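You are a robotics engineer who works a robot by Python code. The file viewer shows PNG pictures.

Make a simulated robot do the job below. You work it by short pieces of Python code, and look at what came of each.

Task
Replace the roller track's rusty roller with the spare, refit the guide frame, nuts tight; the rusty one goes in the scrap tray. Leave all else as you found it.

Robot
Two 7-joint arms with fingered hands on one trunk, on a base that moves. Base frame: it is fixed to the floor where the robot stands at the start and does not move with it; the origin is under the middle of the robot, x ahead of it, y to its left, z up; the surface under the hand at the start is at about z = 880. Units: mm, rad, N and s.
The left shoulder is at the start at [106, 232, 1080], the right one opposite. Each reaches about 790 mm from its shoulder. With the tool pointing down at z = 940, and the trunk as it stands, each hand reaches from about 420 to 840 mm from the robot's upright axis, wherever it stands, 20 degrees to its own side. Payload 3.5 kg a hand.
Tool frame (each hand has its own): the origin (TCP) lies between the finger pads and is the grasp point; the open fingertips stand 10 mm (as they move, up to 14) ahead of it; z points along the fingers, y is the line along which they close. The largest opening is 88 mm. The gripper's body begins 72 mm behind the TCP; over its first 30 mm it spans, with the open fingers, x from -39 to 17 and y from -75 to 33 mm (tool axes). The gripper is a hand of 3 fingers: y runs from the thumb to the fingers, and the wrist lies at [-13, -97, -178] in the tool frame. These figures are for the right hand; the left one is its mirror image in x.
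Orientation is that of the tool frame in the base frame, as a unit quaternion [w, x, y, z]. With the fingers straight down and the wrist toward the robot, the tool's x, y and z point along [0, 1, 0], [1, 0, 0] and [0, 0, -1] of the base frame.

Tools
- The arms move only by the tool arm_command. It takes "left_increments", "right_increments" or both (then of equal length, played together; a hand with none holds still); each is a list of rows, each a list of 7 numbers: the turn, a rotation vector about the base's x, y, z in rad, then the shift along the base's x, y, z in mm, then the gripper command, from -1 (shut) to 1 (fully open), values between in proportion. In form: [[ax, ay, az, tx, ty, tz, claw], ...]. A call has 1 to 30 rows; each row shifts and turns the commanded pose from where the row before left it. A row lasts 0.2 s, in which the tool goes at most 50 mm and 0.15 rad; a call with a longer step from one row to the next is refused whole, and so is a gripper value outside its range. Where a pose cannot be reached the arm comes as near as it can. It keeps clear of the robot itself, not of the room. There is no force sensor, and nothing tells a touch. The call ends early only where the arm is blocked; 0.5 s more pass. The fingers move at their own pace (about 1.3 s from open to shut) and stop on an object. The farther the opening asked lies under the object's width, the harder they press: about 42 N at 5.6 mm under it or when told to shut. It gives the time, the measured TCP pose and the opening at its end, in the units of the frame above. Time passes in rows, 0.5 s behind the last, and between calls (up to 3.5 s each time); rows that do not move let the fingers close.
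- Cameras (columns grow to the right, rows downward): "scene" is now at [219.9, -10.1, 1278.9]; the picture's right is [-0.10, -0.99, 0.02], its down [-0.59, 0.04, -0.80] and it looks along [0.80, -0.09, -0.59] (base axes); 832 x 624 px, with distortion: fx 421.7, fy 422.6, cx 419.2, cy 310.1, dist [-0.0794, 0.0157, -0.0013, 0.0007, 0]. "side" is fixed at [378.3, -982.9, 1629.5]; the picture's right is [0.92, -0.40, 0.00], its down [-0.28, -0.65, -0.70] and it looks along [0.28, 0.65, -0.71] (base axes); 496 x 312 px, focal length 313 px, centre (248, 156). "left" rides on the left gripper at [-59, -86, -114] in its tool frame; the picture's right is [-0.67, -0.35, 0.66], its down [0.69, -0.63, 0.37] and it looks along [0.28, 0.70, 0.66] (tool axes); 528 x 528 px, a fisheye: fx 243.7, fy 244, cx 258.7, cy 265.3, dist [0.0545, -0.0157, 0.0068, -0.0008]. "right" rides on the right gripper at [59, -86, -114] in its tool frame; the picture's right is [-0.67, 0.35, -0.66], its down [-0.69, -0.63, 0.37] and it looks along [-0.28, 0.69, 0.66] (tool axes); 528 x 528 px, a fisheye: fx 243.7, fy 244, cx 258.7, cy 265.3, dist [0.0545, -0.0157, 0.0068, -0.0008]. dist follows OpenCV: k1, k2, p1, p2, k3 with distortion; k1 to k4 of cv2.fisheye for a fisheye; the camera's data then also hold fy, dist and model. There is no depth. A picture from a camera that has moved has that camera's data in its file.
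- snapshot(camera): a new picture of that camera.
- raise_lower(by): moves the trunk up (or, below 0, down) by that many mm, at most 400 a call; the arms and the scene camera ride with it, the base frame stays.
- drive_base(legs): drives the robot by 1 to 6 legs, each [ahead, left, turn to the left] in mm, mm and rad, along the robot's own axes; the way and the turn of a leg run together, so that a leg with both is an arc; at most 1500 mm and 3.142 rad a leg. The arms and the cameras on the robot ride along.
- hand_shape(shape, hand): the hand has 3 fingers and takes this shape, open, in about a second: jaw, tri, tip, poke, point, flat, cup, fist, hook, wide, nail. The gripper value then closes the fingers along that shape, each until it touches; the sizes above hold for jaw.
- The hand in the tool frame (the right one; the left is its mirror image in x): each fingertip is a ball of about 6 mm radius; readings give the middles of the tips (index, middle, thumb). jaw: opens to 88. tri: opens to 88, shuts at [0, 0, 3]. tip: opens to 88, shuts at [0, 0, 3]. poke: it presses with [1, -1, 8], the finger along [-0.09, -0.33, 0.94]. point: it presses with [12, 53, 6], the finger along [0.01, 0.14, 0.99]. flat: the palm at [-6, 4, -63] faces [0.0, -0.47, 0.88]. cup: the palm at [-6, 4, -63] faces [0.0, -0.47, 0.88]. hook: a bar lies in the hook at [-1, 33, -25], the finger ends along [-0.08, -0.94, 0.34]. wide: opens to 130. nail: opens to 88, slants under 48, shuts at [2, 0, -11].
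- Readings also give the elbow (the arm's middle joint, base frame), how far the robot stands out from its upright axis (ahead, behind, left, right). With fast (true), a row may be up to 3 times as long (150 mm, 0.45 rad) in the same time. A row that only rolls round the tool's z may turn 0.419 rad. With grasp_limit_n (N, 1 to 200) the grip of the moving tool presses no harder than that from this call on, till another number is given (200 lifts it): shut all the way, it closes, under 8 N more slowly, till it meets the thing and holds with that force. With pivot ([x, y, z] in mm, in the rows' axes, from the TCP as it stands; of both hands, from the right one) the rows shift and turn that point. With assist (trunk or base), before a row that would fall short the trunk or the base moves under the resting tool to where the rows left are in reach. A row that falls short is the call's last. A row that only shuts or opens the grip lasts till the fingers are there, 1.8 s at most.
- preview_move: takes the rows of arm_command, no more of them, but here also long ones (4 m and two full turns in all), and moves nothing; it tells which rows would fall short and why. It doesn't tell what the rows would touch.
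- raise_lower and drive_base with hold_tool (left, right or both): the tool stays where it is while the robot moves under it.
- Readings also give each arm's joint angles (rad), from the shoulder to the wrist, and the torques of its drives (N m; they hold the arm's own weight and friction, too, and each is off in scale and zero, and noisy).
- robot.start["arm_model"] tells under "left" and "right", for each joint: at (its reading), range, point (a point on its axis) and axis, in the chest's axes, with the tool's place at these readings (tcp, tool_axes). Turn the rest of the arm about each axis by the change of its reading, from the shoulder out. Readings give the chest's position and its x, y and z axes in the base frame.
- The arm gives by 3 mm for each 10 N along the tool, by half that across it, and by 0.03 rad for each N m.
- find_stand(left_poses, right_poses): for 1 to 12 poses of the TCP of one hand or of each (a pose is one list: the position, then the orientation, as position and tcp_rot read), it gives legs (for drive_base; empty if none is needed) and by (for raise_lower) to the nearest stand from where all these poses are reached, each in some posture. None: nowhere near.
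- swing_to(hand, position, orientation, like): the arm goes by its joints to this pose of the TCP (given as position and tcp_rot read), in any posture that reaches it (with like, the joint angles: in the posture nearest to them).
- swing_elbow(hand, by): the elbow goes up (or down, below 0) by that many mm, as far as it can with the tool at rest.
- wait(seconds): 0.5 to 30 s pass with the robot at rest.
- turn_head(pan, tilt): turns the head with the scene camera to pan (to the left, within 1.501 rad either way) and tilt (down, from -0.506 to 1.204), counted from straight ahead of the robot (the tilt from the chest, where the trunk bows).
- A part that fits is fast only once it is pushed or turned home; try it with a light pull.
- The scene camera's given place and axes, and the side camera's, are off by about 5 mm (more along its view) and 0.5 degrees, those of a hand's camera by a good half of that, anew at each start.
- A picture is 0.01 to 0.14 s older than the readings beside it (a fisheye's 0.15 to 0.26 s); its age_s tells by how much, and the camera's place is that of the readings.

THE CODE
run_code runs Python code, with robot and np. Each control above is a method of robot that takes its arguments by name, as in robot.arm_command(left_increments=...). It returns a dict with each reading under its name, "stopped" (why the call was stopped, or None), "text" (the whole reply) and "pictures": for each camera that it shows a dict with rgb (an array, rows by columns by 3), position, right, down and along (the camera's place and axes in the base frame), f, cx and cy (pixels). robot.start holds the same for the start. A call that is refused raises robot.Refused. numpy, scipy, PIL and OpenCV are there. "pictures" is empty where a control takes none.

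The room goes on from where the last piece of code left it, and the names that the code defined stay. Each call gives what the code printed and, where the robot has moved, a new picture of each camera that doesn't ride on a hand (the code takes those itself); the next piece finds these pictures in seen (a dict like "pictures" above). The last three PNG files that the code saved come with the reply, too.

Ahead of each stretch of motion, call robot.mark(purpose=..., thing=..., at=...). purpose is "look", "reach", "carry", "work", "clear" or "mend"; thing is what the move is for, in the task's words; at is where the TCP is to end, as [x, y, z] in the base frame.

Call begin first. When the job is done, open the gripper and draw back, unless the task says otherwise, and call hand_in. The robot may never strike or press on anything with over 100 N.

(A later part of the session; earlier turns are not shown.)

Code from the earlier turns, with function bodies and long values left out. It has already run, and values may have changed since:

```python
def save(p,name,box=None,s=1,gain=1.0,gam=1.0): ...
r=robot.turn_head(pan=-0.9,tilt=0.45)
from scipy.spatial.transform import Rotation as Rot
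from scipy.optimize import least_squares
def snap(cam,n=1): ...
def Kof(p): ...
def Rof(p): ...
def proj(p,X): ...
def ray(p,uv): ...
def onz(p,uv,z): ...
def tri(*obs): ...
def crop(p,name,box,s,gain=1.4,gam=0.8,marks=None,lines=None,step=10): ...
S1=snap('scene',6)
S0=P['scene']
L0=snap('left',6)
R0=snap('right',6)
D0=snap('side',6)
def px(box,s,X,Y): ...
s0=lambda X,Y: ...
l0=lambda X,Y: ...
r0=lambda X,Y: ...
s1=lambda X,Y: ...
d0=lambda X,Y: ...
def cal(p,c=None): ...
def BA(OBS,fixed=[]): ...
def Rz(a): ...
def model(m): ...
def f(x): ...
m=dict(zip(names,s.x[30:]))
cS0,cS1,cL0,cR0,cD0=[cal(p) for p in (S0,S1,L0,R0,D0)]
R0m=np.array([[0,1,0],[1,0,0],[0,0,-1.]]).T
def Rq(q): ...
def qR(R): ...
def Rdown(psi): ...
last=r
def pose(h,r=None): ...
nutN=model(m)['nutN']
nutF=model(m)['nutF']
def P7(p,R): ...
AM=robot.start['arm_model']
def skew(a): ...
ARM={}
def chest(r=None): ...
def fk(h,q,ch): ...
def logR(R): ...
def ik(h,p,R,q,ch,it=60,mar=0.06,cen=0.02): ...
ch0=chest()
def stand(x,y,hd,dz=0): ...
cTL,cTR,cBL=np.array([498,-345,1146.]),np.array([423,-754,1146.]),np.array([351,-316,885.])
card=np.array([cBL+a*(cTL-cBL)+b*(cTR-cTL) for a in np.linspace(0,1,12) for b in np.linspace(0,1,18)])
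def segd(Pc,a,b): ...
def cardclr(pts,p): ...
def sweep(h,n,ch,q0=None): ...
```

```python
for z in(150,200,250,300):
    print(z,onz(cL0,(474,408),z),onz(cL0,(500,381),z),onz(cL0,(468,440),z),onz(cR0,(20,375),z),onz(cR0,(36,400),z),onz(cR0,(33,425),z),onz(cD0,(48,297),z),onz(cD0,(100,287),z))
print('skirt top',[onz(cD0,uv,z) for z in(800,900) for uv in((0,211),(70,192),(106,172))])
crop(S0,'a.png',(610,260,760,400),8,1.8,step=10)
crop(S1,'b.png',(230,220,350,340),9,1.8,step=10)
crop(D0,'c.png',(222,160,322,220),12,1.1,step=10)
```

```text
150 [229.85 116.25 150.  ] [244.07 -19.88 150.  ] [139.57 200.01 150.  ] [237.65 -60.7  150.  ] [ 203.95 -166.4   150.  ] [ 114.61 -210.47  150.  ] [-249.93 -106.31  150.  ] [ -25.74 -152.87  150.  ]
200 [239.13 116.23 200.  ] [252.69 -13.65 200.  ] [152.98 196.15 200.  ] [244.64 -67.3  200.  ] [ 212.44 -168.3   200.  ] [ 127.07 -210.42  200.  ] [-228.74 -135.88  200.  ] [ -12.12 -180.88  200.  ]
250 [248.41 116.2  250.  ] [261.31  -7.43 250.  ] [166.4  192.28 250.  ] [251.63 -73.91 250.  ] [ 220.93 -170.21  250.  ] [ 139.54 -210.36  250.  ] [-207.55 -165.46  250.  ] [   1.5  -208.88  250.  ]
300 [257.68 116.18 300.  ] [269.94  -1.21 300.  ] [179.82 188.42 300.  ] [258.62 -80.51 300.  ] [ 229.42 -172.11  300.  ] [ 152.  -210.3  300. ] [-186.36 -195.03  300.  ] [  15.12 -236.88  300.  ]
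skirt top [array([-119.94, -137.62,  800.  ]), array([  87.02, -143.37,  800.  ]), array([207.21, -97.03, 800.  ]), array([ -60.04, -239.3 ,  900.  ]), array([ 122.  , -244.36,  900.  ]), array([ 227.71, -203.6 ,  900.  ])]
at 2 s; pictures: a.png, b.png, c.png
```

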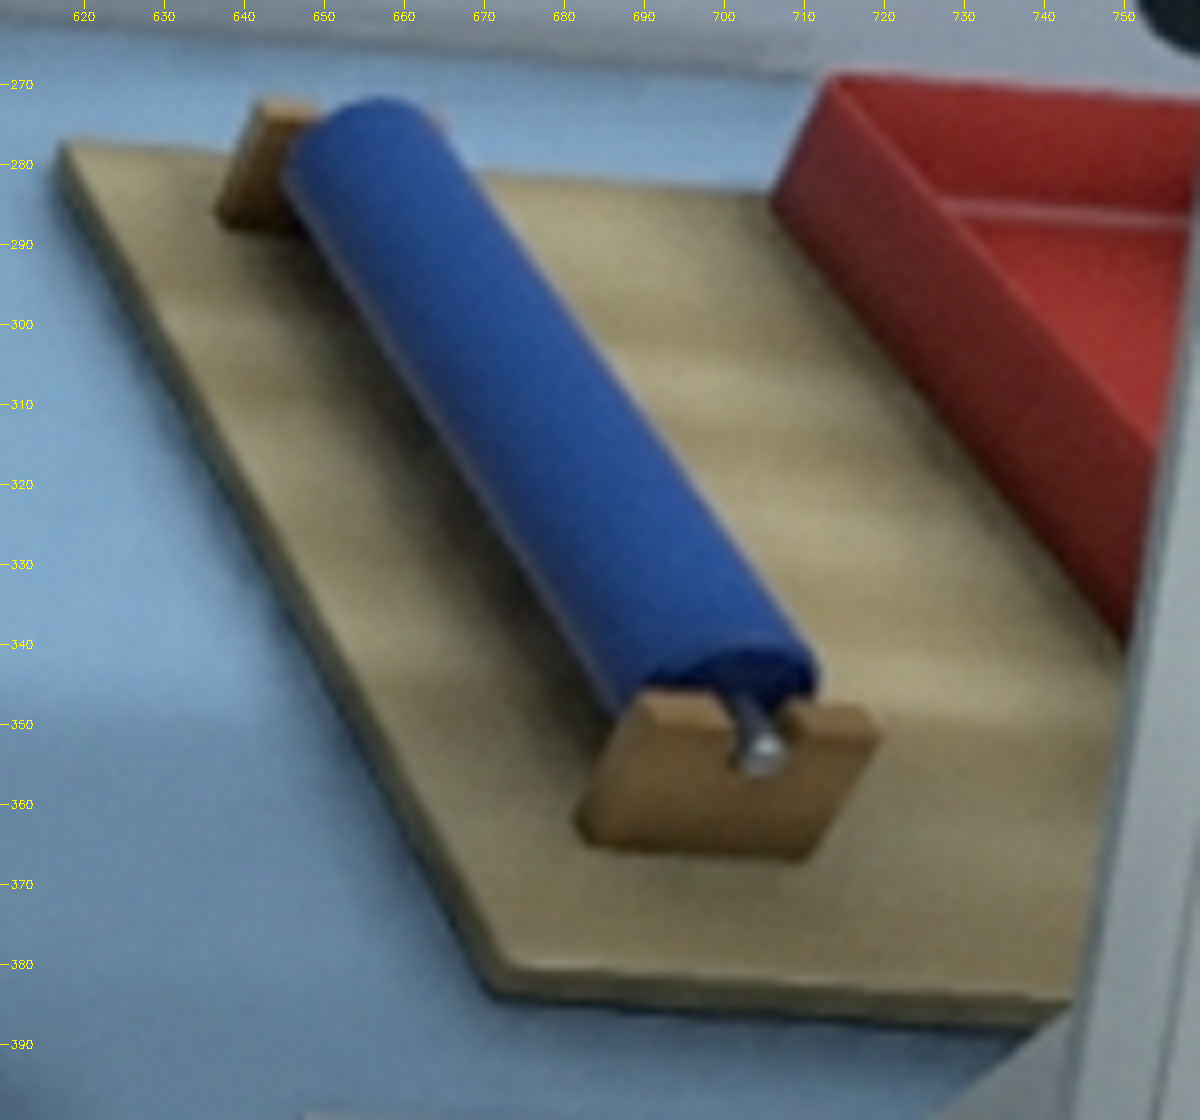

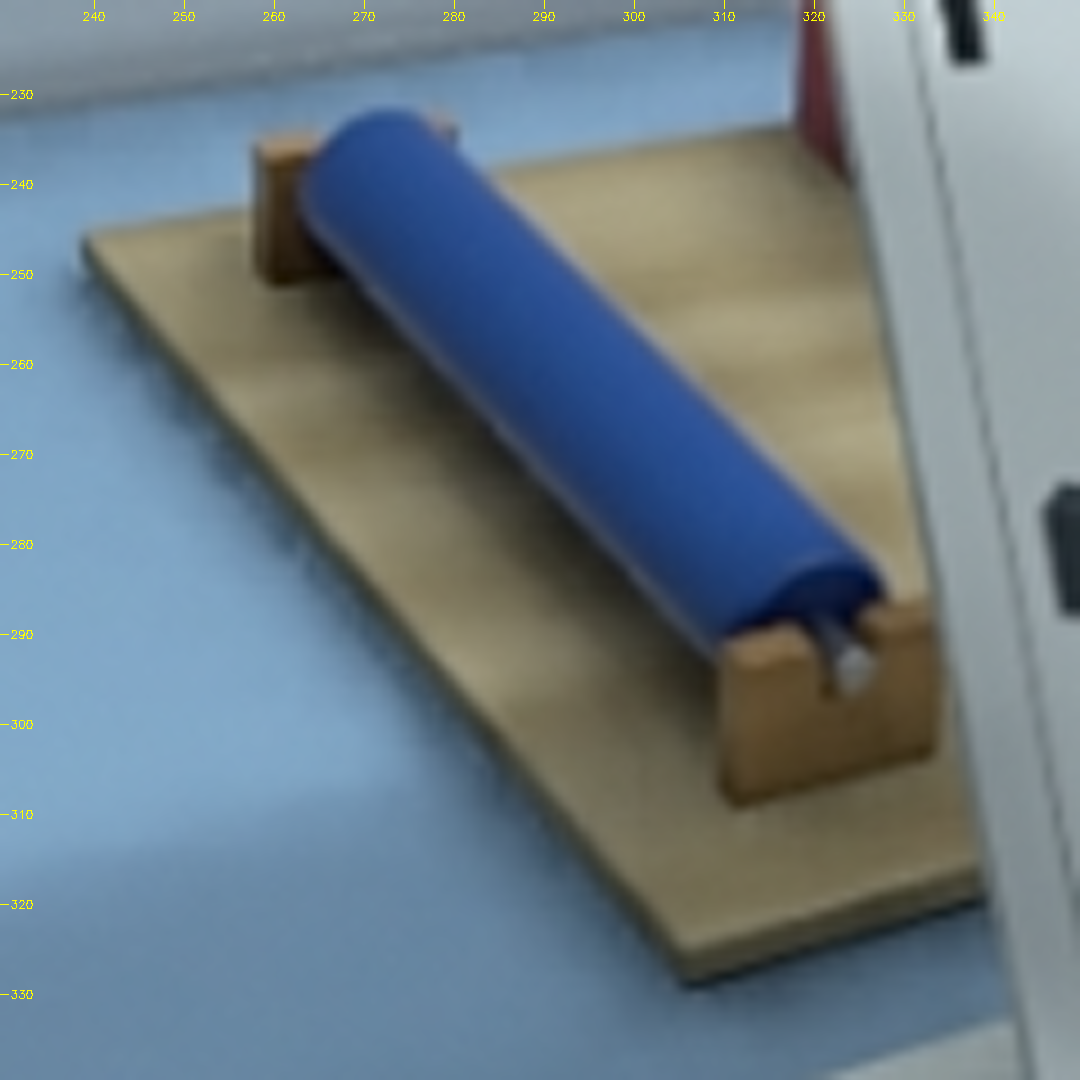

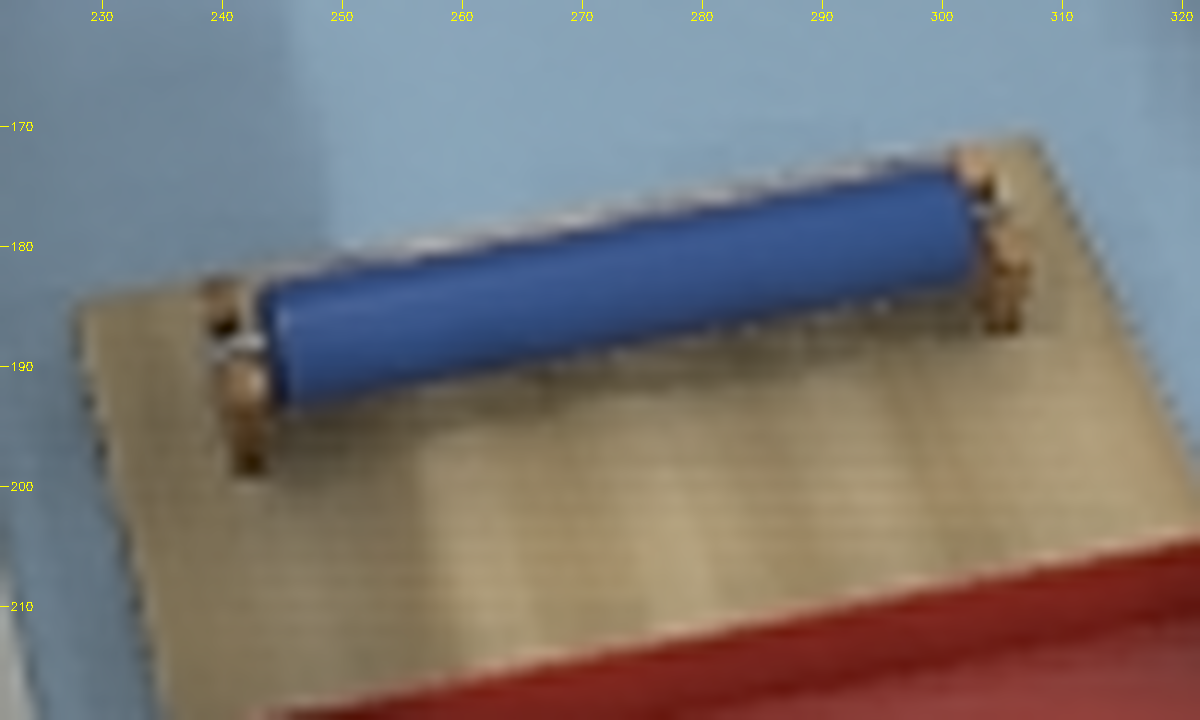

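```python
pinN,e=tri((cS0,(704.8,353.3)),(cS1,(324.3,293.5)),(cD0,(239.3,188.6))); print('pin near',pinN,e)
pinF=onz(cD0,(305,177),pinN[2]); print('pin far',pinF,np.linalg.norm(pinF-pinN),np.degrees(np.arctan2(*(pinF-pinN)[1::-1])))
def raydist(p,uv,c,d):
    r=ray(p,uv); n=np.cross(r,d); return abs((c-p['position'])@n)/np.linalg.norm(n)
def fitcyl(obs,c0,yaw0,R=None):
    def f(x):
        d=np.array([np.cos(x[2]),np.sin(x[2]),0]); c=np.array([c0[0],x[0],x[1]])
        return [raydist(p,uv,c,d)-(R or x[3]) for p,uv in obs]+[(x[3]-14)*1e-3]
    s=least_squares(f,[c0[1],c0[2],yaw0,14]); return np.array([c0[0],s.x[0],s.x[1]]),np.degrees(s.x[2]),s.x[3],s.fun
a0=lambda X,Y:(cS0,px((610,260),8,X,Y)); a1=lambda X,Y:(cS1,px((230,220),9,X,Y)); a2=lambda X,Y:(cD0,px((222,160),12,X,Y))
print('spare',fitcyl([a0(290,200),a0(605,700),a0(440,135),a0(805,650),a1(305,215),a1(710,655),a1(435,130),a1(870,570),a2(300,281),a2(930,166),a2(320,405),a2(950,286)],[690,-460,915],-0.18))
b0=lambda X,Y:(cS0,px((310,245),5,X,Y)); b1=lambda X,Y:(cL0,px((290,70),6,X,Y)); b2=lambda X,Y:(cR0,px((30,90),6,X,Y)); b3=lambda X,Y:(cS1,px((0,220),4,X,Y))
print('rusty',fitcyl([b0(684,205),b0(785,495),b0(770,170),b0(910,487),b1(650,274),b1(1095,425),b1(610,365),b1(1025,515),b2(915,557),b2(612,818),b2(975,622),b2(697,885),b3(105,325),b3(300,580),b3(205,290),b3(420,535)],[694,-139,915],0.056))
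```

```text
pin near [ 581.04 -444.15  918.68] [array([-0., -0.]), array([0.2, 0.1]), array([ 0.1, -0.1])]
pin far [ 778.79 -481.27  918.68] 201.2085532850678 -10.630634205079565
spare (array([ 690.  , -465.11,  915.91]), np.float64(-10.374497338300168), np.float64(15.315091113764712), array([ 0.35,  0.21,  0.49,  0.33, -0.51,  0.23,  0.3 , -0.83, -0.61,
        0.31,  0.39, -0.65,  0.  ]))
rusty (array([ 694.  , -139.64,  916.54]), np.float64(3.060997231540606), np.float64(15.18778940728398), array([-0.25,  1.4 , -0.43, -0.31,  1.78,  0.82,  0.52, -1.47, -0.5 ,
       -0.89,  1.31,  0.61,  0.06,  0.81, -2.19, -1.29,  0.  ]))
at 2 s; pictures: none, as the robot has not moved
```

```python
import time
TY=np.radians(-10.2); TA=np.array([np.cos(TY),np.sin(TY),0]); TS=np.array([-np.sin(TY),np.cos(TY),0])
def st_ts(t,s,hd,dz): p=TA*t+TS*s; return (p[0],p[1],hd,dz)
spare=np.array([680,-463.2,917]); rusty=np.array([694,-139.5,916.5]); red=np.array([654,-620,912])
def gp(c,yaw,side,off=0,pitch=0,roll=0):
    d=Rz(np.radians(yaw))@[1,0,0]; l=Rz(np.radians(yaw))@[0,1,0]
    R=Rot.from_rotvec(d*np.radians(roll)).as_matrix()@Rot.from_rotvec(-l*np.radians(pitch)).as_matrix()@Rdown(yaw+side*90)
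    return c-off*d,R
rng=np.random.default_rng(0)
def multi(h,p,R,ch,n=10):
    out=[]
    q0=np.array(last[h+'_joint angles'])
    for i in range(n):
        q=q0.copy()
        if i: 
            q[:4]+=rng.normal(0,.4,4); q[6]=rng.uniform(-3,3)
            if i%3==0: q[4]=rng.uniform(-2.5,2.5); q[5]=rng.uniform(-2.5,2.5)
        q,e,pts=ik(h,p,R,q,ch,70)
        out.append((e,cardclr(pts,p),q,pts[3]))
    return out
t0=time.time()
for s0_,dz in((-60,150),(-60,250),(-150,150),(-150,250)):
    ch=stand(*st_ts(100,s0_,-10.2,dz))
    for side in(-1,1):
        for nm,c,yw in(('rusty',rusty,3.1),('spare',spare,-10.4),('red',red,-10)):
            o=multi('right',*gp(c,yw,side,30),ch,7); ok=[x for x in o if x[0]<2]
            b=max(ok,key=lambda x:x[1]) if ok else min(o,key=lambda x:x[0])
            print(s0_,dz,side,nm,len(ok),'err %.0f clr %.0f'%b[:2],b[2],b[3].round())
print(time.time()-t0)
```

```text
-60 150 -1 rusty 4 err 0 clr 107 [ 1.88 -0.15 -2.02  0.47 -2.06  1.97 -1.47] [ 425. -205. 1185.]
-60 150 -1 spare 6 err 0 clr 6 [ 1.81  0.72 -1.98  1.16 -2.18  1.75 -1.27] [ 425. -454. 1239.]
-60 150 -1 red 6 err 0 clr -16 [ 1.68  0.99 -1.92  1.09 -2.24  1.57 -1.46] [ 377. -528. 1228.]
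-60 150 1 rusty 6 err 0 clr 35 [ 2.    0.25 -2.44  0.88 -2.54 -1.02 -1.51] [ 453. -315. 1249.]
-60 150 1 spare 7 err 0 clr 7 [ 1.8   0.83 -2.39  0.83 -2.63 -1.31 -1.61] [ 404. -491. 1237.]
-60 150 1 red 0 err 40 clr -47 [ 1.44  0.83 -2.26  0.12 -2.4  -1.95 -1.5 ] [ 376. -514. 1143.]
-60 250 -1 rusty 0 err 29 clr 117 [ 1.64 -0.19 -1.88  0.39 -2.31  1.87 -1.38] [ 411. -209. 1223.]
-60 250 -1 spare 4 err 0 clr 14 [ 1.59  0.55 -1.97  0.89 -2.19  1.6  -1.23] [ 429. -426. 1260.]
-60 250 -1 red 5 err 0 clr 1 [ 1.49  0.77 -1.98  0.79 -2.12  1.35 -1.4 ] [ 395. -493. 1255.]
-60 250 1 rusty 7 err 0 clr 33 [ 1.66  0.08 -2.43  0.43 -2.6  -1.14 -1.48] [ 438. -295. 1234.]
-60 250 1 spare 7 err 0 clr -13 [ 1.43  0.54 -2.4   0.2  -2.4  -1.55 -1.57] [ 404. -445. 1205.]
-60 250 1 red 0 err 72 clr -40 [ 1.26  0.75 -1.98  0.09 -2.67 -1.77 -1.64] [ 362. -502. 1192.]
-150 150 -1 rusty 0 err 75 clr 83 [ 1.86 -0.34 -1.81  0.14 -2.32  2.09 -1.62] [ 379. -244. 1170.]
-150 150 -1 spare 5 err 0 clr 6 [ 1.85  0.49 -1.99  1.03 -2.12  1.83 -1.25] [ 431. -477. 1231.]
-150 150 -1 red 5 err 0 clr 1 [ 1.79  0.83 -2.05  1.16 -2.14  1.62 -1.3 ] [ 392. -574. 1242.]
-150 150 1 rusty 7 err 0 clr -14 [ 1.81 -0.1  -2.49  0.22 -2.49 -1.33 -1.16] [ 417. -325. 1162.]
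-150 150 1 spare 6 err 0 clr 23 [ 1.9   0.71 -2.45  0.97 -2.61 -1.1  -1.61] [ 408. -541. 1256.]
-150 150 1 red 7 err 0 clr -27 [ 1.62  0.82 -2.3   0.47 -2.56 -1.63 -1.54] [ 381. -588. 1188.]
-150 250 -1 rusty 0 err 129 clr 77 [ 1.66 -0.34 -1.85  0.09 -2.35  1.94 -1.48] [ 372. -258. 1222.]
-150 250 -1 spare 5 err 0 clr 8 [ 1.61  0.31 -1.98  0.7  -2.15  1.71 -1.26] [ 425. -445. 1245.]
-150 250 -1 red 5 err 0 clr 7 [ 1.54  0.67 -1.94  0.88 -2.21  1.51 -1.29] [ 397. -551. 1257.]
-150 250 1 rusty 0 err 34 clr -12 [ 1.51 -0.15 -1.18  0.09 -1.5   1.26  1.22] [ 396. -314. 1209.]
-150 250 1 spare 6 err 0 clr 22 [ 1.61  0.54 -2.39  0.62 -2.57 -1.16 -1.65] [ 411. -519. 1257.]
-150 250 1 red 0 err 27 clr -36 [ 1.27  0.63 -0.78  0.16 -1.84  1.73  0.6 ] [ 376. -559. 1208.]
7.950500249862671
at 2 s; pictures: none, as the robot has not moved
```

```python
def cardclr(pts,p): 
    L=[pts[1],pts[3],pts[4],pts[5],pts[6]]
    return min(min(segd(card,L[i],L[i+1]) for i in range(4))-47, segd(card,pts[6],p)-40)
p,R=pose('left')
for z in(800,950,1100,1250,1400):
    res=[]
    for x in range(700,960,20):
        o=robot.preview_move(left_increments=[[0,0,0,*(np.array([x,232,z])-p),0]])
        t=o['text']
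        res.append((x,'ok' if 'fall short' not in t or 'no row' in t else (t.split('trunk moved by')[1].split('mm')[0].strip() if 'trunk moved by' in t else '-')))
    print(z,res)
print(o.keys(), o['text'])
```

```text
800 [(700, 'ok'), (720, 'ok'), (740, 'ok'), (760, 'ok'), (780, 'ok'), (800, '-100.0'), (820, '-150.0'), (840, '-100.0'), (860, '-150.0'), (880, '-150.0; with assist the robot looks for a place from which the rows are in reach)\nleft fingertips at the last pose, as now bent (base frame): [[927.0, 228.0, 799.0], [928.0, 242.0, 798.0], [828.0, 233.0, 800.0]]'), (900, '-150.0; with assist the robot looks for a place from which the rows are in reach)\nleft fingertips at the last pose, as now bent (base frame): [[947.0, 228.0, 799.0], [948.0, 242.0, 798.0], [848.0, 233.0, 800.0]]'), (920, '-150.0; with assist the robot looks for a place from which the rows are in reach)\nleft fingertips at the last pose, as now bent (base frame): [[967.0, 228.0, 799.0], [968.0, 242.0, 798.0], [868.0, 233.0, 800.0]]'), (940, '-')]
950 [(700, 'ok'), (720, 'ok'), (740, 'ok'), (760, 'ok'), (780, 'ok'), (800, '-50.0'), (820, '-100.0'), (840, '-'), (860, '-150.0; with assist the robot looks for a place from which the rows are in reach)\nleft fingertips at the last pose, as now bent (base frame): [[907.0, 228.0, 949.0], [908.0, 242.0, 948.0], [808.0, 233.0, 950.0]]'), (880, '-'), (900, '-'), (920, '-'), (940, '-')]
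1100 [(700, 'ok'), (720, 'ok'), (740, 'ok'), (760, 'ok'), (780, '-'), (800, '-'), (820, '-'), (840, '-'), (860, '-'), (880, '-'), (900, '-'), (920, '-'), (940, '-')]
1250 [(700, '100.0'), (720, '-'), (740, '150.0; it does with the tool turned by [0.0, -0.524, 0.0] rad about the base axes; with assist the robot looks for a place from which the rows are in reach)\nleft fingertips at the last pose, as now bent (base frame): [[787.0, 228.0, 1249.0], [788.0, 242.0, 1248.0], [688.0, 233.0, 1250.0]]'), (760, '150.0; with assist the robot looks for a place from which the rows are in reach)\nleft fingertips at the last pose, as now bent (base frame): [[807.0, 228.0, 1249.0], [808.0, 242.0, 1248.0], [708.0, 233.0, 1250.0]]'), (780, '-'), (800, '-'), (820, '-'), (840, '150.0; with assist the robot looks for a place from which the rows are in reach)\nleft fingertips at the last pose, as now bent (base frame): [[887.0, 228.0, 1249.0], [888.0, 242.0, 1248.0], [788.0, 233.0, 1250.0]]'), (860, '150.0; with assist the robot looks for a place from which the rows are in reach)\nleft fingertips at the last pose, as now bent (base frame): [[907.0, 228.0, 1249.0], [908.0, 242.0, 1248.0], [808.0, 233.0, 1250.0]]'), (880, '-'), (900, '-'), (920, '-'), (940, '150.0; with assist the robot looks for a place from which the rows are in reach)\nleft fingertips at the last pose, as now bent (base frame): [[987.0, 228.0, 1249.0], [988.0, 242.0, 1248.0], [888.0, 233.0, 1250.0]]')]
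1400 [(700, '300.0; with assist the robot looks for a place from which the rows are in reach)\nleft fingertips at the last pose, as now bent (base frame): [[747.0, 228.0, 1399.0], [748.0, 242.0, 1398.0], [648.0, 233.0, 1400.0]]'), (720, '300.0; with assist the robot looks for a place from which the rows are in reach)\nleft fingertips at the last pose, as now bent (base frame): [[767.0, 228.0, 1399.0], [768.0, 242.0, 1398.0], [668.0, 233.0, 1400.0]]'), (740, '300.0; with assist the robot looks for a place from which the rows are in reach)\nleft fingertips at the last pose, as now bent (base frame): [[787.0, 228.0, 1399.0], [788.0, 242.0, 1398.0], [688.0, 233.0, 1400.0]]'), (760, '150.0; with assist the robot looks for a place from which the rows are in reach)\nleft fingertips at the last pose, as now bent (base frame): [[807.0, 228.0, 1399.0], [808.0, 242.0, 1398.0], [708.0, 233.0, 1400.0]]'), (780, '150.0; with assist the robot looks for a place from which the rows are in reach)\nleft fingertips at the last pose, as now bent (base frame): [[827.0, 228.0, 1399.0], [828.0, 242.0, 1398.0], [728.0, 233.0, 1400.0]]'), (800, '300.0; with assist the robot looks for a place from which the rows are in reach)\nleft fingertips at the last pose, as now bent (base frame): [[847.0, 228.0, 1399.0], [848.0, 242.0, 1398.0], [748.0, 233.0, 1400.0]]'), (820, '300.0; with assist the robot looks for a place from which the rows are in reach)\nleft fingertips at the last pose, as now bent (base frame): [[867.0, 228.0, 1399.0], [868.0, 242.0, 1398.0], [768.0, 233.0, 1400.0]]'), (840, '300.0; with assist the robot looks for a place from which the rows are in reach)\nleft fingertips at the last pose, as now bent (base frame): [[887.0, 228.0, 1399.0], [888.0, 242.0, 1398.0], [788.0, 233.0, 1400.0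]]'), (860, '150.0; with assist the robot looks for a place from which the rows are in reach)\nleft fingertips at the last pose, as now bent (base frame): [[907.0, 228.0, 1399.0], [908.0, 242.0, 1398.0], [808.0, 233.0, 1400.0]]'), (880, '150.0; with assist the robot looks for a place from which the rows are in reach)\nleft fingertips at the last pose, as now bent (base frame): [[927.0, 228.0, 1399.0], [928.0, 242.0, 1398.0], [828.0, 233.0, 1400.0]]'), (900, '300.0; with assist the robot looks for a place from which the rows are in reach)\nleft fingertips at the last pose, as now bent (base frame): [[947.0, 228.0, 1399.0], [948.0, 242.0, 1398.0], [848.0, 233.0, 1400.0]]'), (920, '300.0; with assist the robot looks for a place from which the rows are in reach)\nleft fingertips at the last pose, as now bent (base frame): [[967.0, 228.0, 1399.0], [968.0, 242.0, 1398.0], [868.0, 233.0, 1400.0]]'), (940, '300.0; with assist the robot looks for a place from which the rows are in reach)\nleft fingertips at the last pose, as now bent (base frame): [[987.0, 228.0, 1399.0], [988.0, 242.0, 1398.0], [888.0, 233.0, 1400.0]]')]
dict_keys(['stopped', 'text', 'left hand would fall short', 'left fingertips at the last pose, as now bent (base frame)', 'pictures']) left hand would fall short: row 1 (row 1: the arm is stretched; short by 298.0 mm and 0.0 rad; no clear posture reaches the last pose from here; it does with the base 300.0 mm ahead and 0.0 to the left and the trunk moved by 300.0; with assist the robot looks for a place from which the rows are in reach)
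left fingertips at the last pose, as now bent (base frame): [[987.0, 228.0, 1399.0], [988.0, 242.0, 1398.0], [888.0, 233.0, 1400.0]]
at 2 s; pictures: scene, side
```

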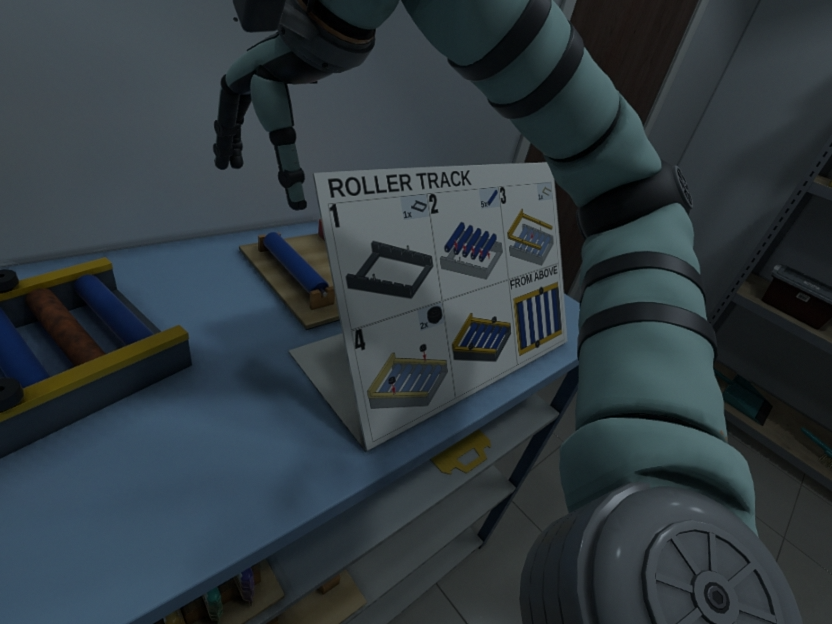

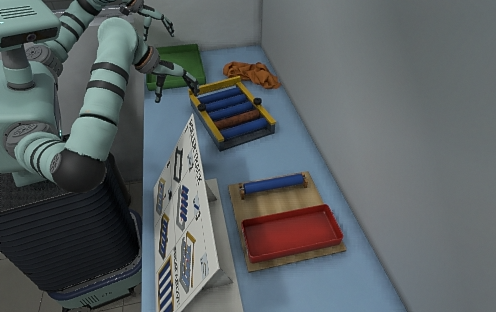

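```python
import re
def to_cur(st,p,R):
    # pose as seen if the robot stood at st, mapped to where the robot stands now
    x,y,hd=last['robot x, y, heading']; Rc=Rz(hd); Rs=Rz(np.radians(st[2]))
    return np.array([x,y,0])+Rc@Rs.T@(p-np.array([st[0],st[1],0])),Rc@Rs.T@R
def prev(h,poses,st=None):
    p,R=pose(h); rows=[]
    for q,Q in poses:
        if st: q,Q=to_cur(st,np.array(q,float),Q)
        rows.append([*Rot.from_matrix(Q@R.T).as_rotvec(),*(q-p),0]); p,R=q,Q
    o=robot.preview_move(**{h+'_increments':[list(map(float,x)) for x in rows]})
    t=o.get(h+' hand would fall short')
    if not t or not str(t).startswith('row'): return [],''
    return [int(x) for x in re.findall(r'\d+',t.split('(')[0])],t.split('(',1)[1][:70]
def tmax(hrel,mar=28):
    a=np.radians(abs(hrel)); return 374-mar-(180*np.cos(a)+140*np.sin(a)+70)
def st_sh(hrel,s_sh):
    t0=tmax(hrel); sh=Rz(np.radians(hrel))@[106,232,0]
    return st_ts(t0,s_sh-sh[1],hrel-10.2,0),t0+sh[0]
def rollrange(n,st,a0):
    p=n+[0,0,-3]; out=[]
    for sg in(-1,1):
        bad,why=prev('left',[(p+[0,0,100],Rdown(a0)),(p,Rdown(a0))]+[(p,Rdown(a0+sg*10*i)) for i in range(1,20)],st)
        out.append((a0+sg*10*(bad[0]-3),why[7:28]) if bad else (a0+sg*190,''))
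    return out
for hrel in(0,-20,-35,-50):
  for s_sh in(150,250):
    st,tsh=st_sh(hrel,s_sh)
    print(hrel,s_sh,np.round(st),round(tsh),'N',rollrange(nutN,st,-50),'F',rollrange(nutF,st,-40))
print('bin',onz(cL0,(425,455),0),onz(cL0,(449,469),0),onz(cL0,(400,470),0),'wall',onz(cL0,(374,431),0),onz(cL0,(390,480),0))
print('green',[ (k,np.round([v@TA,v@TS])) for k,v in dict(a=onz(cL0,(305,270),920),b=onz(cL0,(373,414),920),c=onz(cL0,(210,455),920),d=onz(cL0,(195,345),920),e=onz(cS0,(42,310),920),f=onz(cS0,(131,495),920)).items()])
crop(L0,'a.png',(180,255,390,470),5,1.1,step=10)
```

```text
0 150 [ 80. -98. -10.   0.] 202 N [(-140, ' joint 5 at its end ('), (80, ' joint 5, 7 at its en')] F [(-90, 'the arm is stretched;'), (60, ' the arm is stretched')]
0 250 [ 98.   1. -10.   0.] 202 N [(-160, ' joint 5 at its end ('), (70, ' joint 5, 7 at its en')] F [(-80, 'the arm is stretched;'), (40, ' the arm is stretched')]
-20 150 [ 52. -42. -30.   0.] 238 N [(-140, ' joint 5 at its end ('), (60, ' joint 3, 7 at its en')] F [(-110, ' the arm is stretched'), (80, ' the arm is stretched')]
-20 250 [ 70.  57. -30.   0.] 238 N [(-160, ' joint 5 at its end ('), (70, ' joint 3, 5, 7 at its')] F [(-100, 'the arm is stretched;'), (50, ' the arm is stretched')]
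-35 150 [ 51.  12. -45.   0.] 268 N [(-150, ' joint 5 at its end ('), (30, ' joint 3, 7 at its en')] F [(-130, ' the arm is stretched'), (100, ' joint 7 at its end (')]
-35 250 [ 69. 110. -45.   0.] 268 N [(-160, ' joint 5 at its end ('), (50, ' joint 3, 7 at its en')] F [(-120, ' the arm is stretched'), (70, ' the arm is stretched')]
-50 150 [ 67.  71. -60.   0.] 299 N [(-150, ' joint 3, 5 at its en'), (40, ' joint 2, 7 at its en')] F [(-140, ' joint 5, 6 at its en'), (110, ' joint 7 at its end (')]
-50 250 [ 84. 170. -60.   0.] 299 N [(-160, ' joint 5 at its end ('), (20, ' joint 3, 7 at its en')] F [(-140, ' the arm is stretched'), (80, ' joint 7 at its end (')]
bin [150.8  402.34   0.  ] [ 31.95 344.74   0.  ] [145.66 535.75   0.  ] wall [377.93 548.87   0.  ] [122.64 601.24   0.  ]
green [('a', array([632., 301.])), ('b', array([392., 291.])), ('c', array([393., 613.])), ('d', array([633., 608.])), ('e', array([639., 609.])), ('f', array([388., 296.]))]
at 2 s; pictures: scene, side, a.png
```

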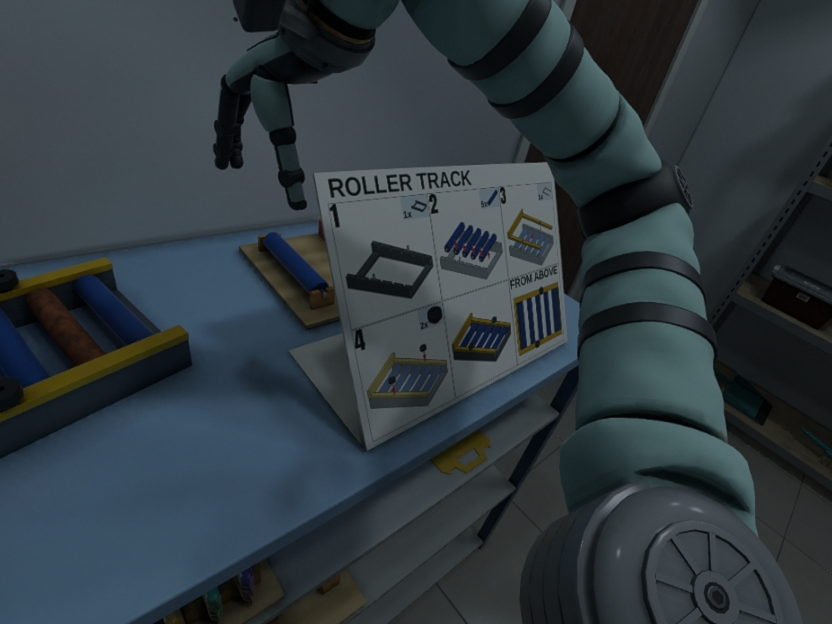

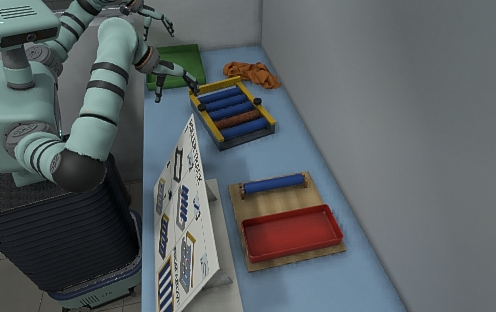

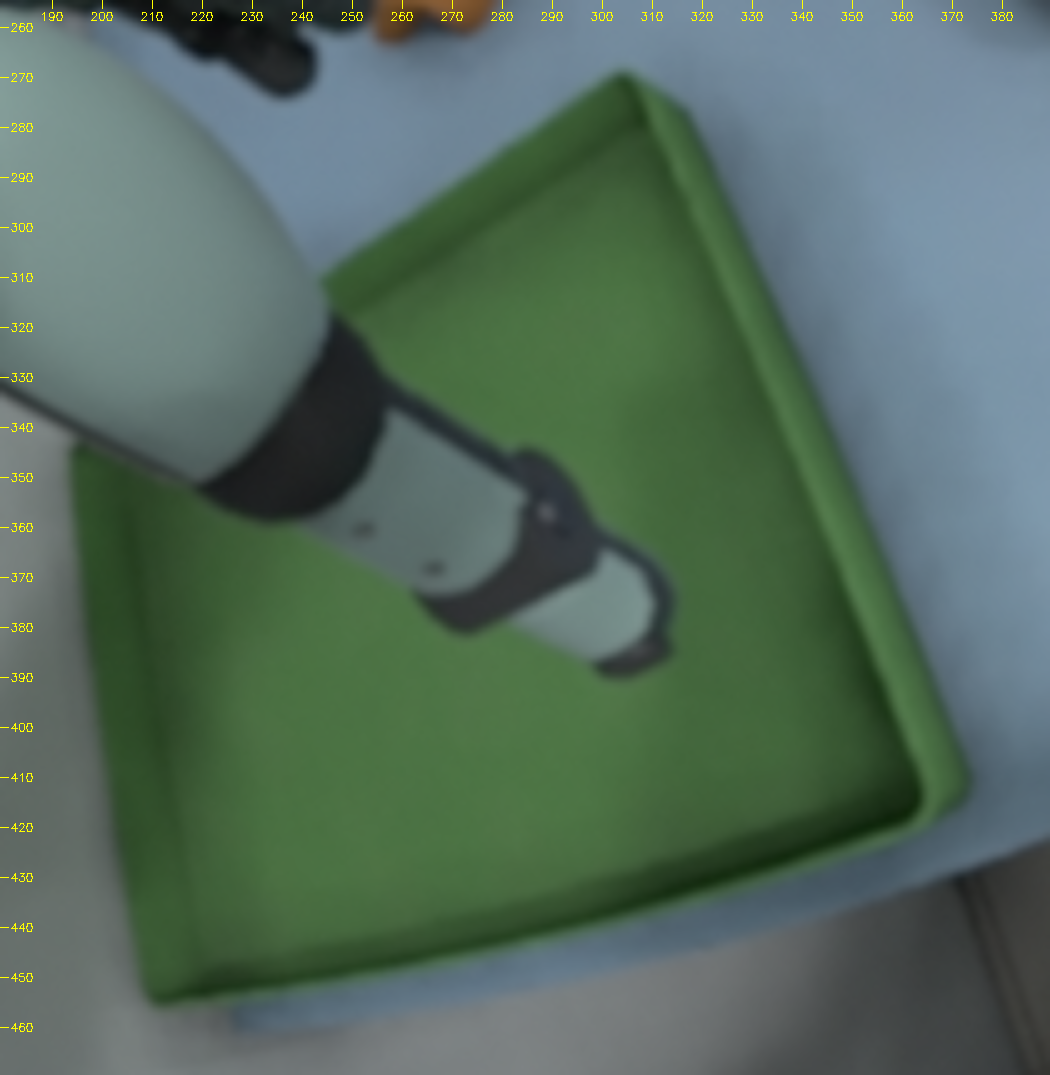

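```python
def TK(u,v,z): return np.array([m['x'],m['y'],0])+Rz(m['yaw'])@np.array([u,v,z])
yw=np.degrees(m['yaw'])
def ts(p): return np.round([p@TA,p@TS,p[2]])
E0=TK(0,143.3,949); Eg=TK(-230,143.3-60,949-47)
print('frame corners at g',[ts(TK(-230+a*110,-60+b*149,880)) for a in(-1,1) for b in(-1,1)],'track',[ts(TK(a*105.5,b*150,880)) for a in(-1,1) for b in(-1,1)])
def swivels(h,p,R,ch,q0,n=9):
    q,e,pts=ik(h,p,R,q0,ch,120)
    if e>2: return []
    out=[(q,pts)]
    for sg in(-1,1):
        qq=q.copy(); pv=None
        for i in range(n):
            t,Rr,pt,axs=fk(h,qq,ch); J=np.vstack([np.cross(axs,t-pt).T/300,axs.T]); nv=np.linalg.svd(J)[2][-1]
            nv=nv*np.sign(nv[2])*sg if pv is None else nv*np.sign(nv@pv); pv=nv
            q2,e,pt=ik(h,p,R,qq+0.25*nv,ch,10,cen=0)
            if e>2 or np.abs(q2-qq).max()<0.03: break
            qq=q2; out=out+[(qq,pt)] if sg>0 else [(qq,pt)]+out
    return out
redP=np.array([654,-620,912])+TS*15
up=np.array([0,0,80.])
for hrel in(-35,-50,-65):
  for s_sh in(-100,-40,20,80):
    st,tsh=st_sh(hrel,s_sh); ch=stand(*st)
    RE=Rdown(yw-90)
    print(hrel,s_sh,np.round(st),'N',[x[0] for x in rollrange(nutN,st,-70)],'F',[x[0] for x in rollrange(nutF,st,-60)],
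      'frame',prev('left',[(E0+up,RE),(E0,RE),(E0+up,RE),(Eg+up*1.5,RE),(Eg,RE)],st))
    a=gp(rusty,3.1,-1,0); b=gp(redP,-10,-1,20,0,-15); c=gp(spare,-10.4,-1,0)
    print('    rollers',prev('left',[(a[0]+up,a[1]),a,(a[0]+up,a[1]),(b[0]+up,b[1]),b,(b[0]+up,b[1]),(c[0]+up,c[1]),c],st), 'wrist',ts(b[0]+b[1]@[13,-97,-178]))
    print('    red clr/elbow z',[(round(cardclr(pt,b[0])),round(pt[3][2])) for q,pt in swivels('left',*b,ch,last['left_joint angles'])][::2])
```

```text
frame corners at g [array([ 413., -242.,  880.]), array([344.,  47., 880.]), array([ 627., -191.,  880.]), array([558.,  99., 880.])] track [array([ 627., -131.,  880.]), array([558., 161., 880.]), array([832., -82., 880.]), array([763., 210., 880.])]
-35 -100 [   7. -234.  -45.    0.] N [-110, 50] F [-100, 120] frame ([1, 3, 4, 5], 'row 1: joint 5 at its end (1 is at the shoulder); short by 20.0 mm and')
    rollers ([], '') wrist [ 746. -340. 1059.]
    red clr/elbow z [(74, 1109), (86, 1083), (94, 1049), (88, 1012), (73, 977), (47, 951), (12, 940), (-25, 947), (-47, 970)]
-35 -40 [  18. -175.  -45.    0.] N [-120, 40] F [-110, 120] frame ([4], 'row 4: joint 1, 5 at its end (1 is at the shoulder); short by 46.0 mm ')
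    rollers ([], '') wrist [ 746. -340. 1059.]
    red clr/elbow z [(71, 1094), (79, 1076), (86, 1049), (85, 1021), (73, 998), (51, 983), (22, 979), (-10, 988), (-37, 1006)]
-35 20 [  28. -116.  -45.    0.] N [-130, 70] F [-120, 120] frame ([], '')
    rollers ([4, 5, 6], 'row 4: the arm is stretched; short by 18.0 mm and 0.017 rad; another p') wrist [ 746. -340. 1059.]
    red clr/elbow z []
-35 80 [ 39. -57. -45.   0.] N [-140, 50] F [-130, 110] frame ([5], 'row 5: joint 4 at its end (1 is at the shoulder); short by 99.0 mm and')
    rollers ([4, 5, 6, 7], 'row 4: the arm is stretched; short by 70.0 mm and 0.052 rad; another p') wrist [ 746. -340. 1059.]
    red clr/elbow z []
-50 -100 [  22. -175.  -60.    0.] N [-110, 50] F [-110, 130] frame ([1, 3, 4, 5], 'row 1: joint 5 at its end (1 is at the shoulder); short by 54.0 mm and')
    rollers ([], '') wrist [ 746. -340. 1059.]
    red clr/elbow z [(90, 1131), (101, 1109), (110, 1078), (110, 1041), (104, 999), (89, 958), (62, 926), (24, 913), (-21, 922), (-36, 951)]
-50 -40 [  33. -116.  -60.    0.] N [-120, -10] F [-120, 130] frame ([4], 'row 4: joint 5 at its end (1 is at the shoulder); short by 170.0 mm an')
    rollers ([], '') wrist [ 746. -340. 1059.]
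    red clr/elbow z [(91, 1115), (106, 1088), (117, 1056), (122, 1020), (110, 986), (88, 958), (55, 944), (14, 948), (-26, 969)]
-50 20 [ 44. -57. -60.   0.] N [-130, -30] F [-130, 130] frame ([5], 'row 5: joint 4, 5 at its end (1 is at the shoulder); short by 115.0 mm')
    rollers ([], '') wrist [ 746. -340. 1059.]
    red clr/elbow z [(82, 1091), (90, 1074), (97, 1052), (97, 1030), (89, 1012), (72, 1000), (49, 997), (23, 1003), (-1, 1019)]
-50 80 [ 54.   2. -60.   0.] N [-140, -30] F [-130, 120] frame ([4, 5], 'row 4: joint 4, 5 at its end (1 is at the shoulder); short by 24.0 mm ')
    rollers ([4, 5, 6, 7], 'row 4: the arm is stretched; short by 37.0 mm and 0.017 rad; another p') wrist [ 746. -340. 1059.]
    red clr/elbow z []
-65 -100 [  54. -113.  -75.    0.] N [-110, -20] F [-110, 70] frame ([1, 2, 3, 4, 5], 'row 1: joint 1, 5 at its end (1 is at the shoulder); short by 96.0 mm ')
    rollers ([], '') wrist [ 746. -340. 1059.]
    red clr/elbow z [(108, 1140), (114, 1121), (118, 1098), (121, 1068), (120, 1027), (112, 977), (93, 929), (61, 899), (17, 893), (-31, 914)]
-65 -40 [ 64. -54. -75.   0.] N [-120, -40] F [-120, 60] frame ([1, 3, 4, 5], 'row 1: joint 1, 5 at its end (1 is at the shoulder); short by 12.0 mm ')
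    rollers ([], '') wrist [ 746. -340. 1059.]
    red clr/elbow z [(106, 1135), (116, 1112), (126, 1085), (135, 1052), (140, 1012), (129, 971), (106, 936), (69, 919), (23, 925), (-24, 951)]
-65 20 [ 75.   5. -75.   0.] N [-130, -60] F [-130, 90] frame ([4, 5], 'row 4: joint 1, 5 at its end (1 is at the shoulder); short by 48.0 mm ')
    rollers ([], '') wrist [ 746. -340. 1059.]
    red clr/elbow z [(101, 1115), (109, 1099), (120, 1074), (128, 1044), (133, 1013), (125, 984), (103, 964), (67, 959), (27, 970), (-11, 995)]
-65 80 [ 86.  64. -75.   0.] N [-140, -70] F [-130, 80] frame ([4, 5], 'row 4: joint 4, 5 at its end (1 is at the shoulder); short by 60.0 mm ')
    rollers ([4, 6], 'row 4: the arm is stretched; short by 6.0 mm and 0.0 rad; another post') wrist [ 746. -340. 1059.]
    red clr/elbow z []
at 2 s; pictures: scene, side
```

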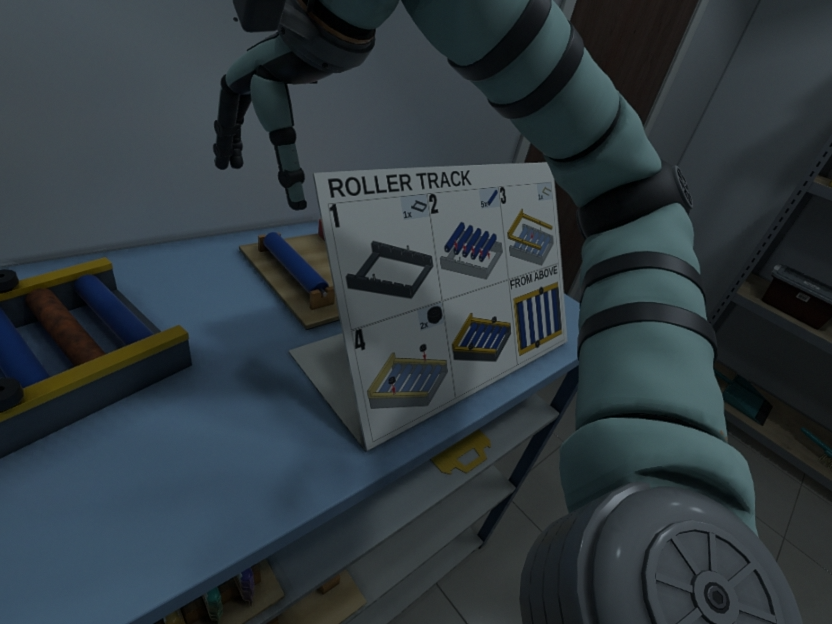

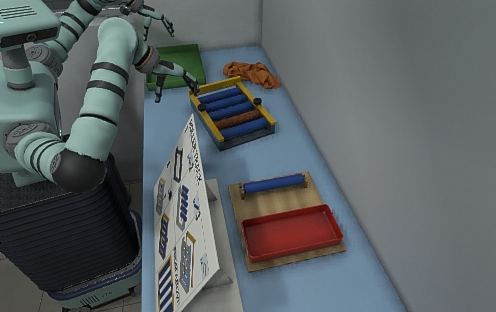

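```python
def TSp(t,s,z): return TA*t+TS*s+np.array([0,0,z])
def lerp(a,b,n):
    rv=Rot.from_matrix(b[1]@a[1].T).as_rotvec()
    return [(a[0]+(b[0]-a[0])*i/n,Rot.from_rotvec(rv*i/n).as_matrix()@a[1]) for i in range(1,n+1)]
def Rfr(psi,roll=0): return Rdown(psi)@Rot.from_rotvec([np.radians(roll),0,0]).as_matrix()
print('tips at roll -10',[(Rfr(0,-10)@v).round(1) for v in([0,11.5,3],[0,-11.5,3])])
for hrel in(0,-10,-20):
  for s_sh in(100,150,200):
    st,tsh=st_sh(hrel,s_sh); ch=stand(*st)
    print(hrel,s_sh,np.round(st),'N',[x[0] for x in rollrange(nutN,st,-70)],'F',[x[0] for x in rollrange(nutF,st,-40)])
    for roll in(-10,):
        RE=Rfr(yw-90,roll); RT=Rfr(-10.2,roll); Ee=TSp(375,430,943)
        path=[(E0+up,RE),(E0,RE),(E0+up*.8,RE)]+lerp((E0+up*.8,RE),(Ee+up*.8,RT),8)+[(Ee,RT)]
        print('   e',prev('left',path,st))
        Eg_=Eg; path=[(E0+up,RE),(E0,RE),(E0+up*.8,RE)]+lerp((E0+up*.8,RE),(Eg+up*1.3,RE),8)+[(Eg,RE)]
        print('   g',prev('left',path,st))
        print('   elbows',[ts(pt[3]) for q,pt in swivels('left',Ee,RT,ch,last['left_joint angles'])][::3])
```

```text
tips at roll -10 [array([11.8,  0. , -1. ]), array([-10.8,   0. ,  -5. ])]
0 100 [  71. -147.  -10.    0.] N [-140, 80] F [-90, 70]
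   e ([], '')
   g ([], '')
   elbows []
0 150 [ 80. -98. -10.   0.] N [-140, 80] F [-90, 60]
   e ([], '')
   g ([], '')
   elbows []
0 200 [ 89. -48. -10.   0.] N [-150, 70] F [-90, 50]
   e ([], '')
   g ([], '')
   elbows []
-10 100 [  54. -122.  -20.    0.] N [-140, 70] F [-100, 80]
   e ([], '')
   g ([], '')
   elbows []
-10 150 [ 63. -72. -20.   0.] N [-140, 70] F [-100, 70]
   e ([], '')
   g ([], '')
   elbows []
-10 200 [ 71. -23. -20.   0.] N [-150, 70] F [-90, 60]
   e ([], '')
   g ([12], 'row 12: joint 4 at its end (1 is at the shoulder); short by 69.0 mm an')
   elbows []
-20 100 [ 44. -91. -30.   0.] N [-140, 50] F [-110, 90]
   e ([], '')
   g ([], '')
   elbows []
-20 150 [ 52. -42. -30.   0.] N [-140, 60] F [-110, 80]
   e ([], '')
   g ([12], 'row 12: joint 1, 4 at its end (1 is at the shoulder); short by 24.0 mm')
   elbows []
-20 200 [ 61.   8. -30.   0.] N [-150, 60] F [-110, 70]
   e ([12], 'row 12: joint 4, 6 at its end (1 is at the shoulder); short by 11.0 mm')
   g ([12], 'row 12: joint 1, 4 at its end (1 is at the shoulder); short by 46.0 mm')
   elbows []
at 2 s; pictures: scene, side
```

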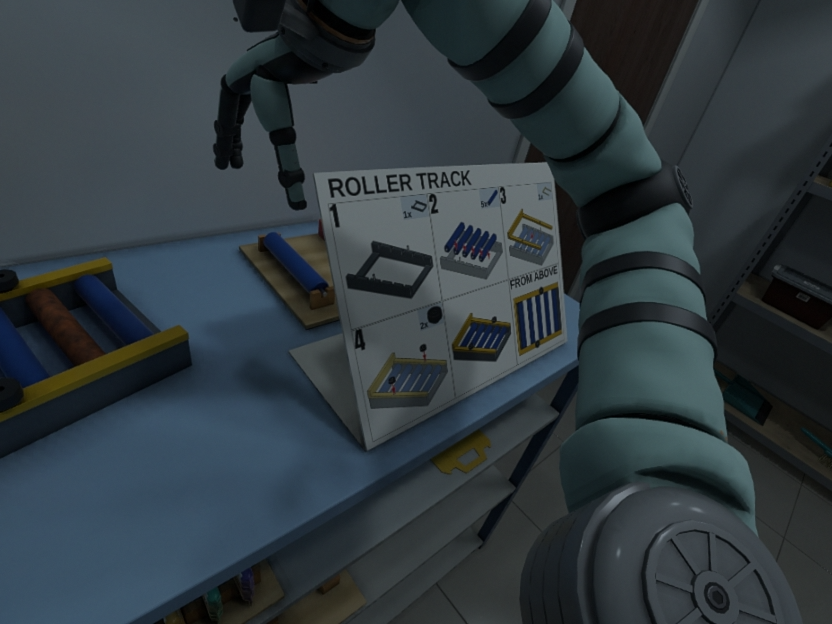

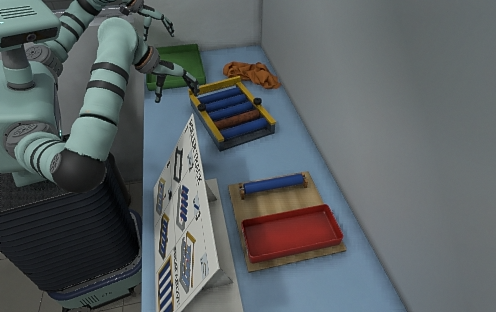

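```python
for hrel in(-20,-30,-40):
  for s_sh in(-90,-50,-10):
    st,tsh=st_sh(hrel,s_sh); ch=stand(*st)
    print(hrel,s_sh,np.round(st),'N',[x[0] for x in rollrange(nutN,st,-50)],'F',[x[0] for x in rollrange(nutF,st,-40)])
    RE=Rfr(yw-90,-10); RT=Rfr(-10.2,-10); Ee=TSp(375,430,943)
    path=[(E0+up*.5,RE),(E0,RE),(E0+up*.6,RE)]+lerp((E0+up*.6,RE),(Ee+up*.6,RT),8)+[(Ee,RT)]
    print('   e',prev('left',path,st))
    path=[(E0+up*.5,RE),(E0,RE),(E0+up*.6,RE)]+lerp((E0+up*.6,RE),(Eg+up*1.1,RE),8)+[(Eg,RE)]
    print('   g',prev('left',path,st))
    a=gp(rusty,3.1,-1,20); b=gp(redP,-10,-1,35,0,-15); c=gp(spare,-10.4,-1,20)
    print('   rollers',prev('left',[(a[0]+up,a[1]),a,(a[0]+up,a[1]),(b[0]+up,b[1]),b,(b[0]+up,b[1]),(c[0]+up,c[1]),c],st),[(round(cardclr(pt,b[0])),round(pt[3][2])) for q,pt in swivels('left',*b,ch,last['left_joint angles'])][::3])
```

```text
-20 -90 [  10. -278.  -30.    0.] N [-110, 90] F [-80, 100]
   e ([1, 3], 'row 1: joint 5 at its end (1 is at the shoulder); short by 9.0 mm and ')
   g ([1, 3, 4, 5, 6, 7, 8, 9, 10, 11], 'row 1: joint 5 at its end (1 is at the shoulder); short by 9.0 mm and ')
   rollers ([], '') [(55, 1097), (71, 1050), (66, 1002), (30, 968), (-22, 965), (-35, 991)]
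-20 -50 [  17. -239.  -30.    0.] N [-110, 80] F [-90, 100]
   e ([], '')
   g ([], '')
   rollers ([], '') [(50, 1086), (60, 1053), (53, 1018), (28, 996), (-11, 996), (-36, 1016)]
-20 -10 [  24. -199.  -30.    0.] N [-120, 70] F [-100, 100]
   e ([], '')
   g ([], '')
   rollers ([4, 5, 6], 'row 4: the arm is stretched; short by 11.0 mm and 0.0 rad; another pos') []
-30 -90 [   7. -243.  -40.    0.] N [-110, 60] F [-90, 110]
   e ([1, 3, 6, 7, 8, 9, 10, 11, 12], 'row 1: joint 1, 5 at its end (1 is at the shoulder); short by 11.0 mm ')
   g ([1, 3, 4, 5, 6, 7, 8, 9, 10, 11, 12], 'row 1: joint 1, 5 at its end (1 is at the shoulder); short by 11.0 mm ')
   rollers ([], '') [(68, 1111), (86, 1070), (92, 1015), (65, 964), (15, 941), (-33, 956)]
-30 -50 [  14. -204.  -40.    0.] N [-120, 80] F [-100, 120]
   e ([], '')
   g ([], '')
   rollers ([], '') [(67, 1101), (82, 1067), (87, 1020), (66, 980), (20, 965), (-32, 981)]
-30 -10 [  21. -164.  -40.    0.] N [-130, 70] F [-110, 110]
   e ([], '')
   g ([], '')
   rollers ([], '') [(58, 1084), (69, 1053), (63, 1024), (41, 1006), (8, 1006), (-24, 1024)]
-40 -90 [  12. -205.  -50.    0.] N [-110, 50] F [-110, 130]
   e ([1, 3, 4], 'row 1: joint 5 at its end (1 is at the shoulder); short by 21.0 mm and')
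   g ([1, 3, 4, 5, 6, 7, 8, 9, 10, 11], 'row 1: joint 5 at its end (1 is at the shoulder); short by 21.0 mm and')
   rollers ([], '') [(78, 1125), (98, 1078), (107, 1019), (85, 960), (37, 924), (-30, 933)]
-40 -50 [  19. -166.  -50.    0.] N [-120, 40] F [-120, 130]
   e ([], '')
   g ([11], 'row 11: joint 5 at its end (1 is at the shoulder); short by 22.0 mm an')
   rollers ([], '') [(78, 1116), (97, 1074), (109, 1020), (90, 969), (42, 943), (-20, 956)]
-40 -10 [  26. -126.  -50.    0.] N [-120, 40] F [-130, 120]
   e ([], '')
   g ([], '')
   rollers ([], '') [(75, 1102), (91, 1068), (97, 1024), (81, 987), (40, 972), (-11, 987)]
at 2 s; pictures: scene, side
```

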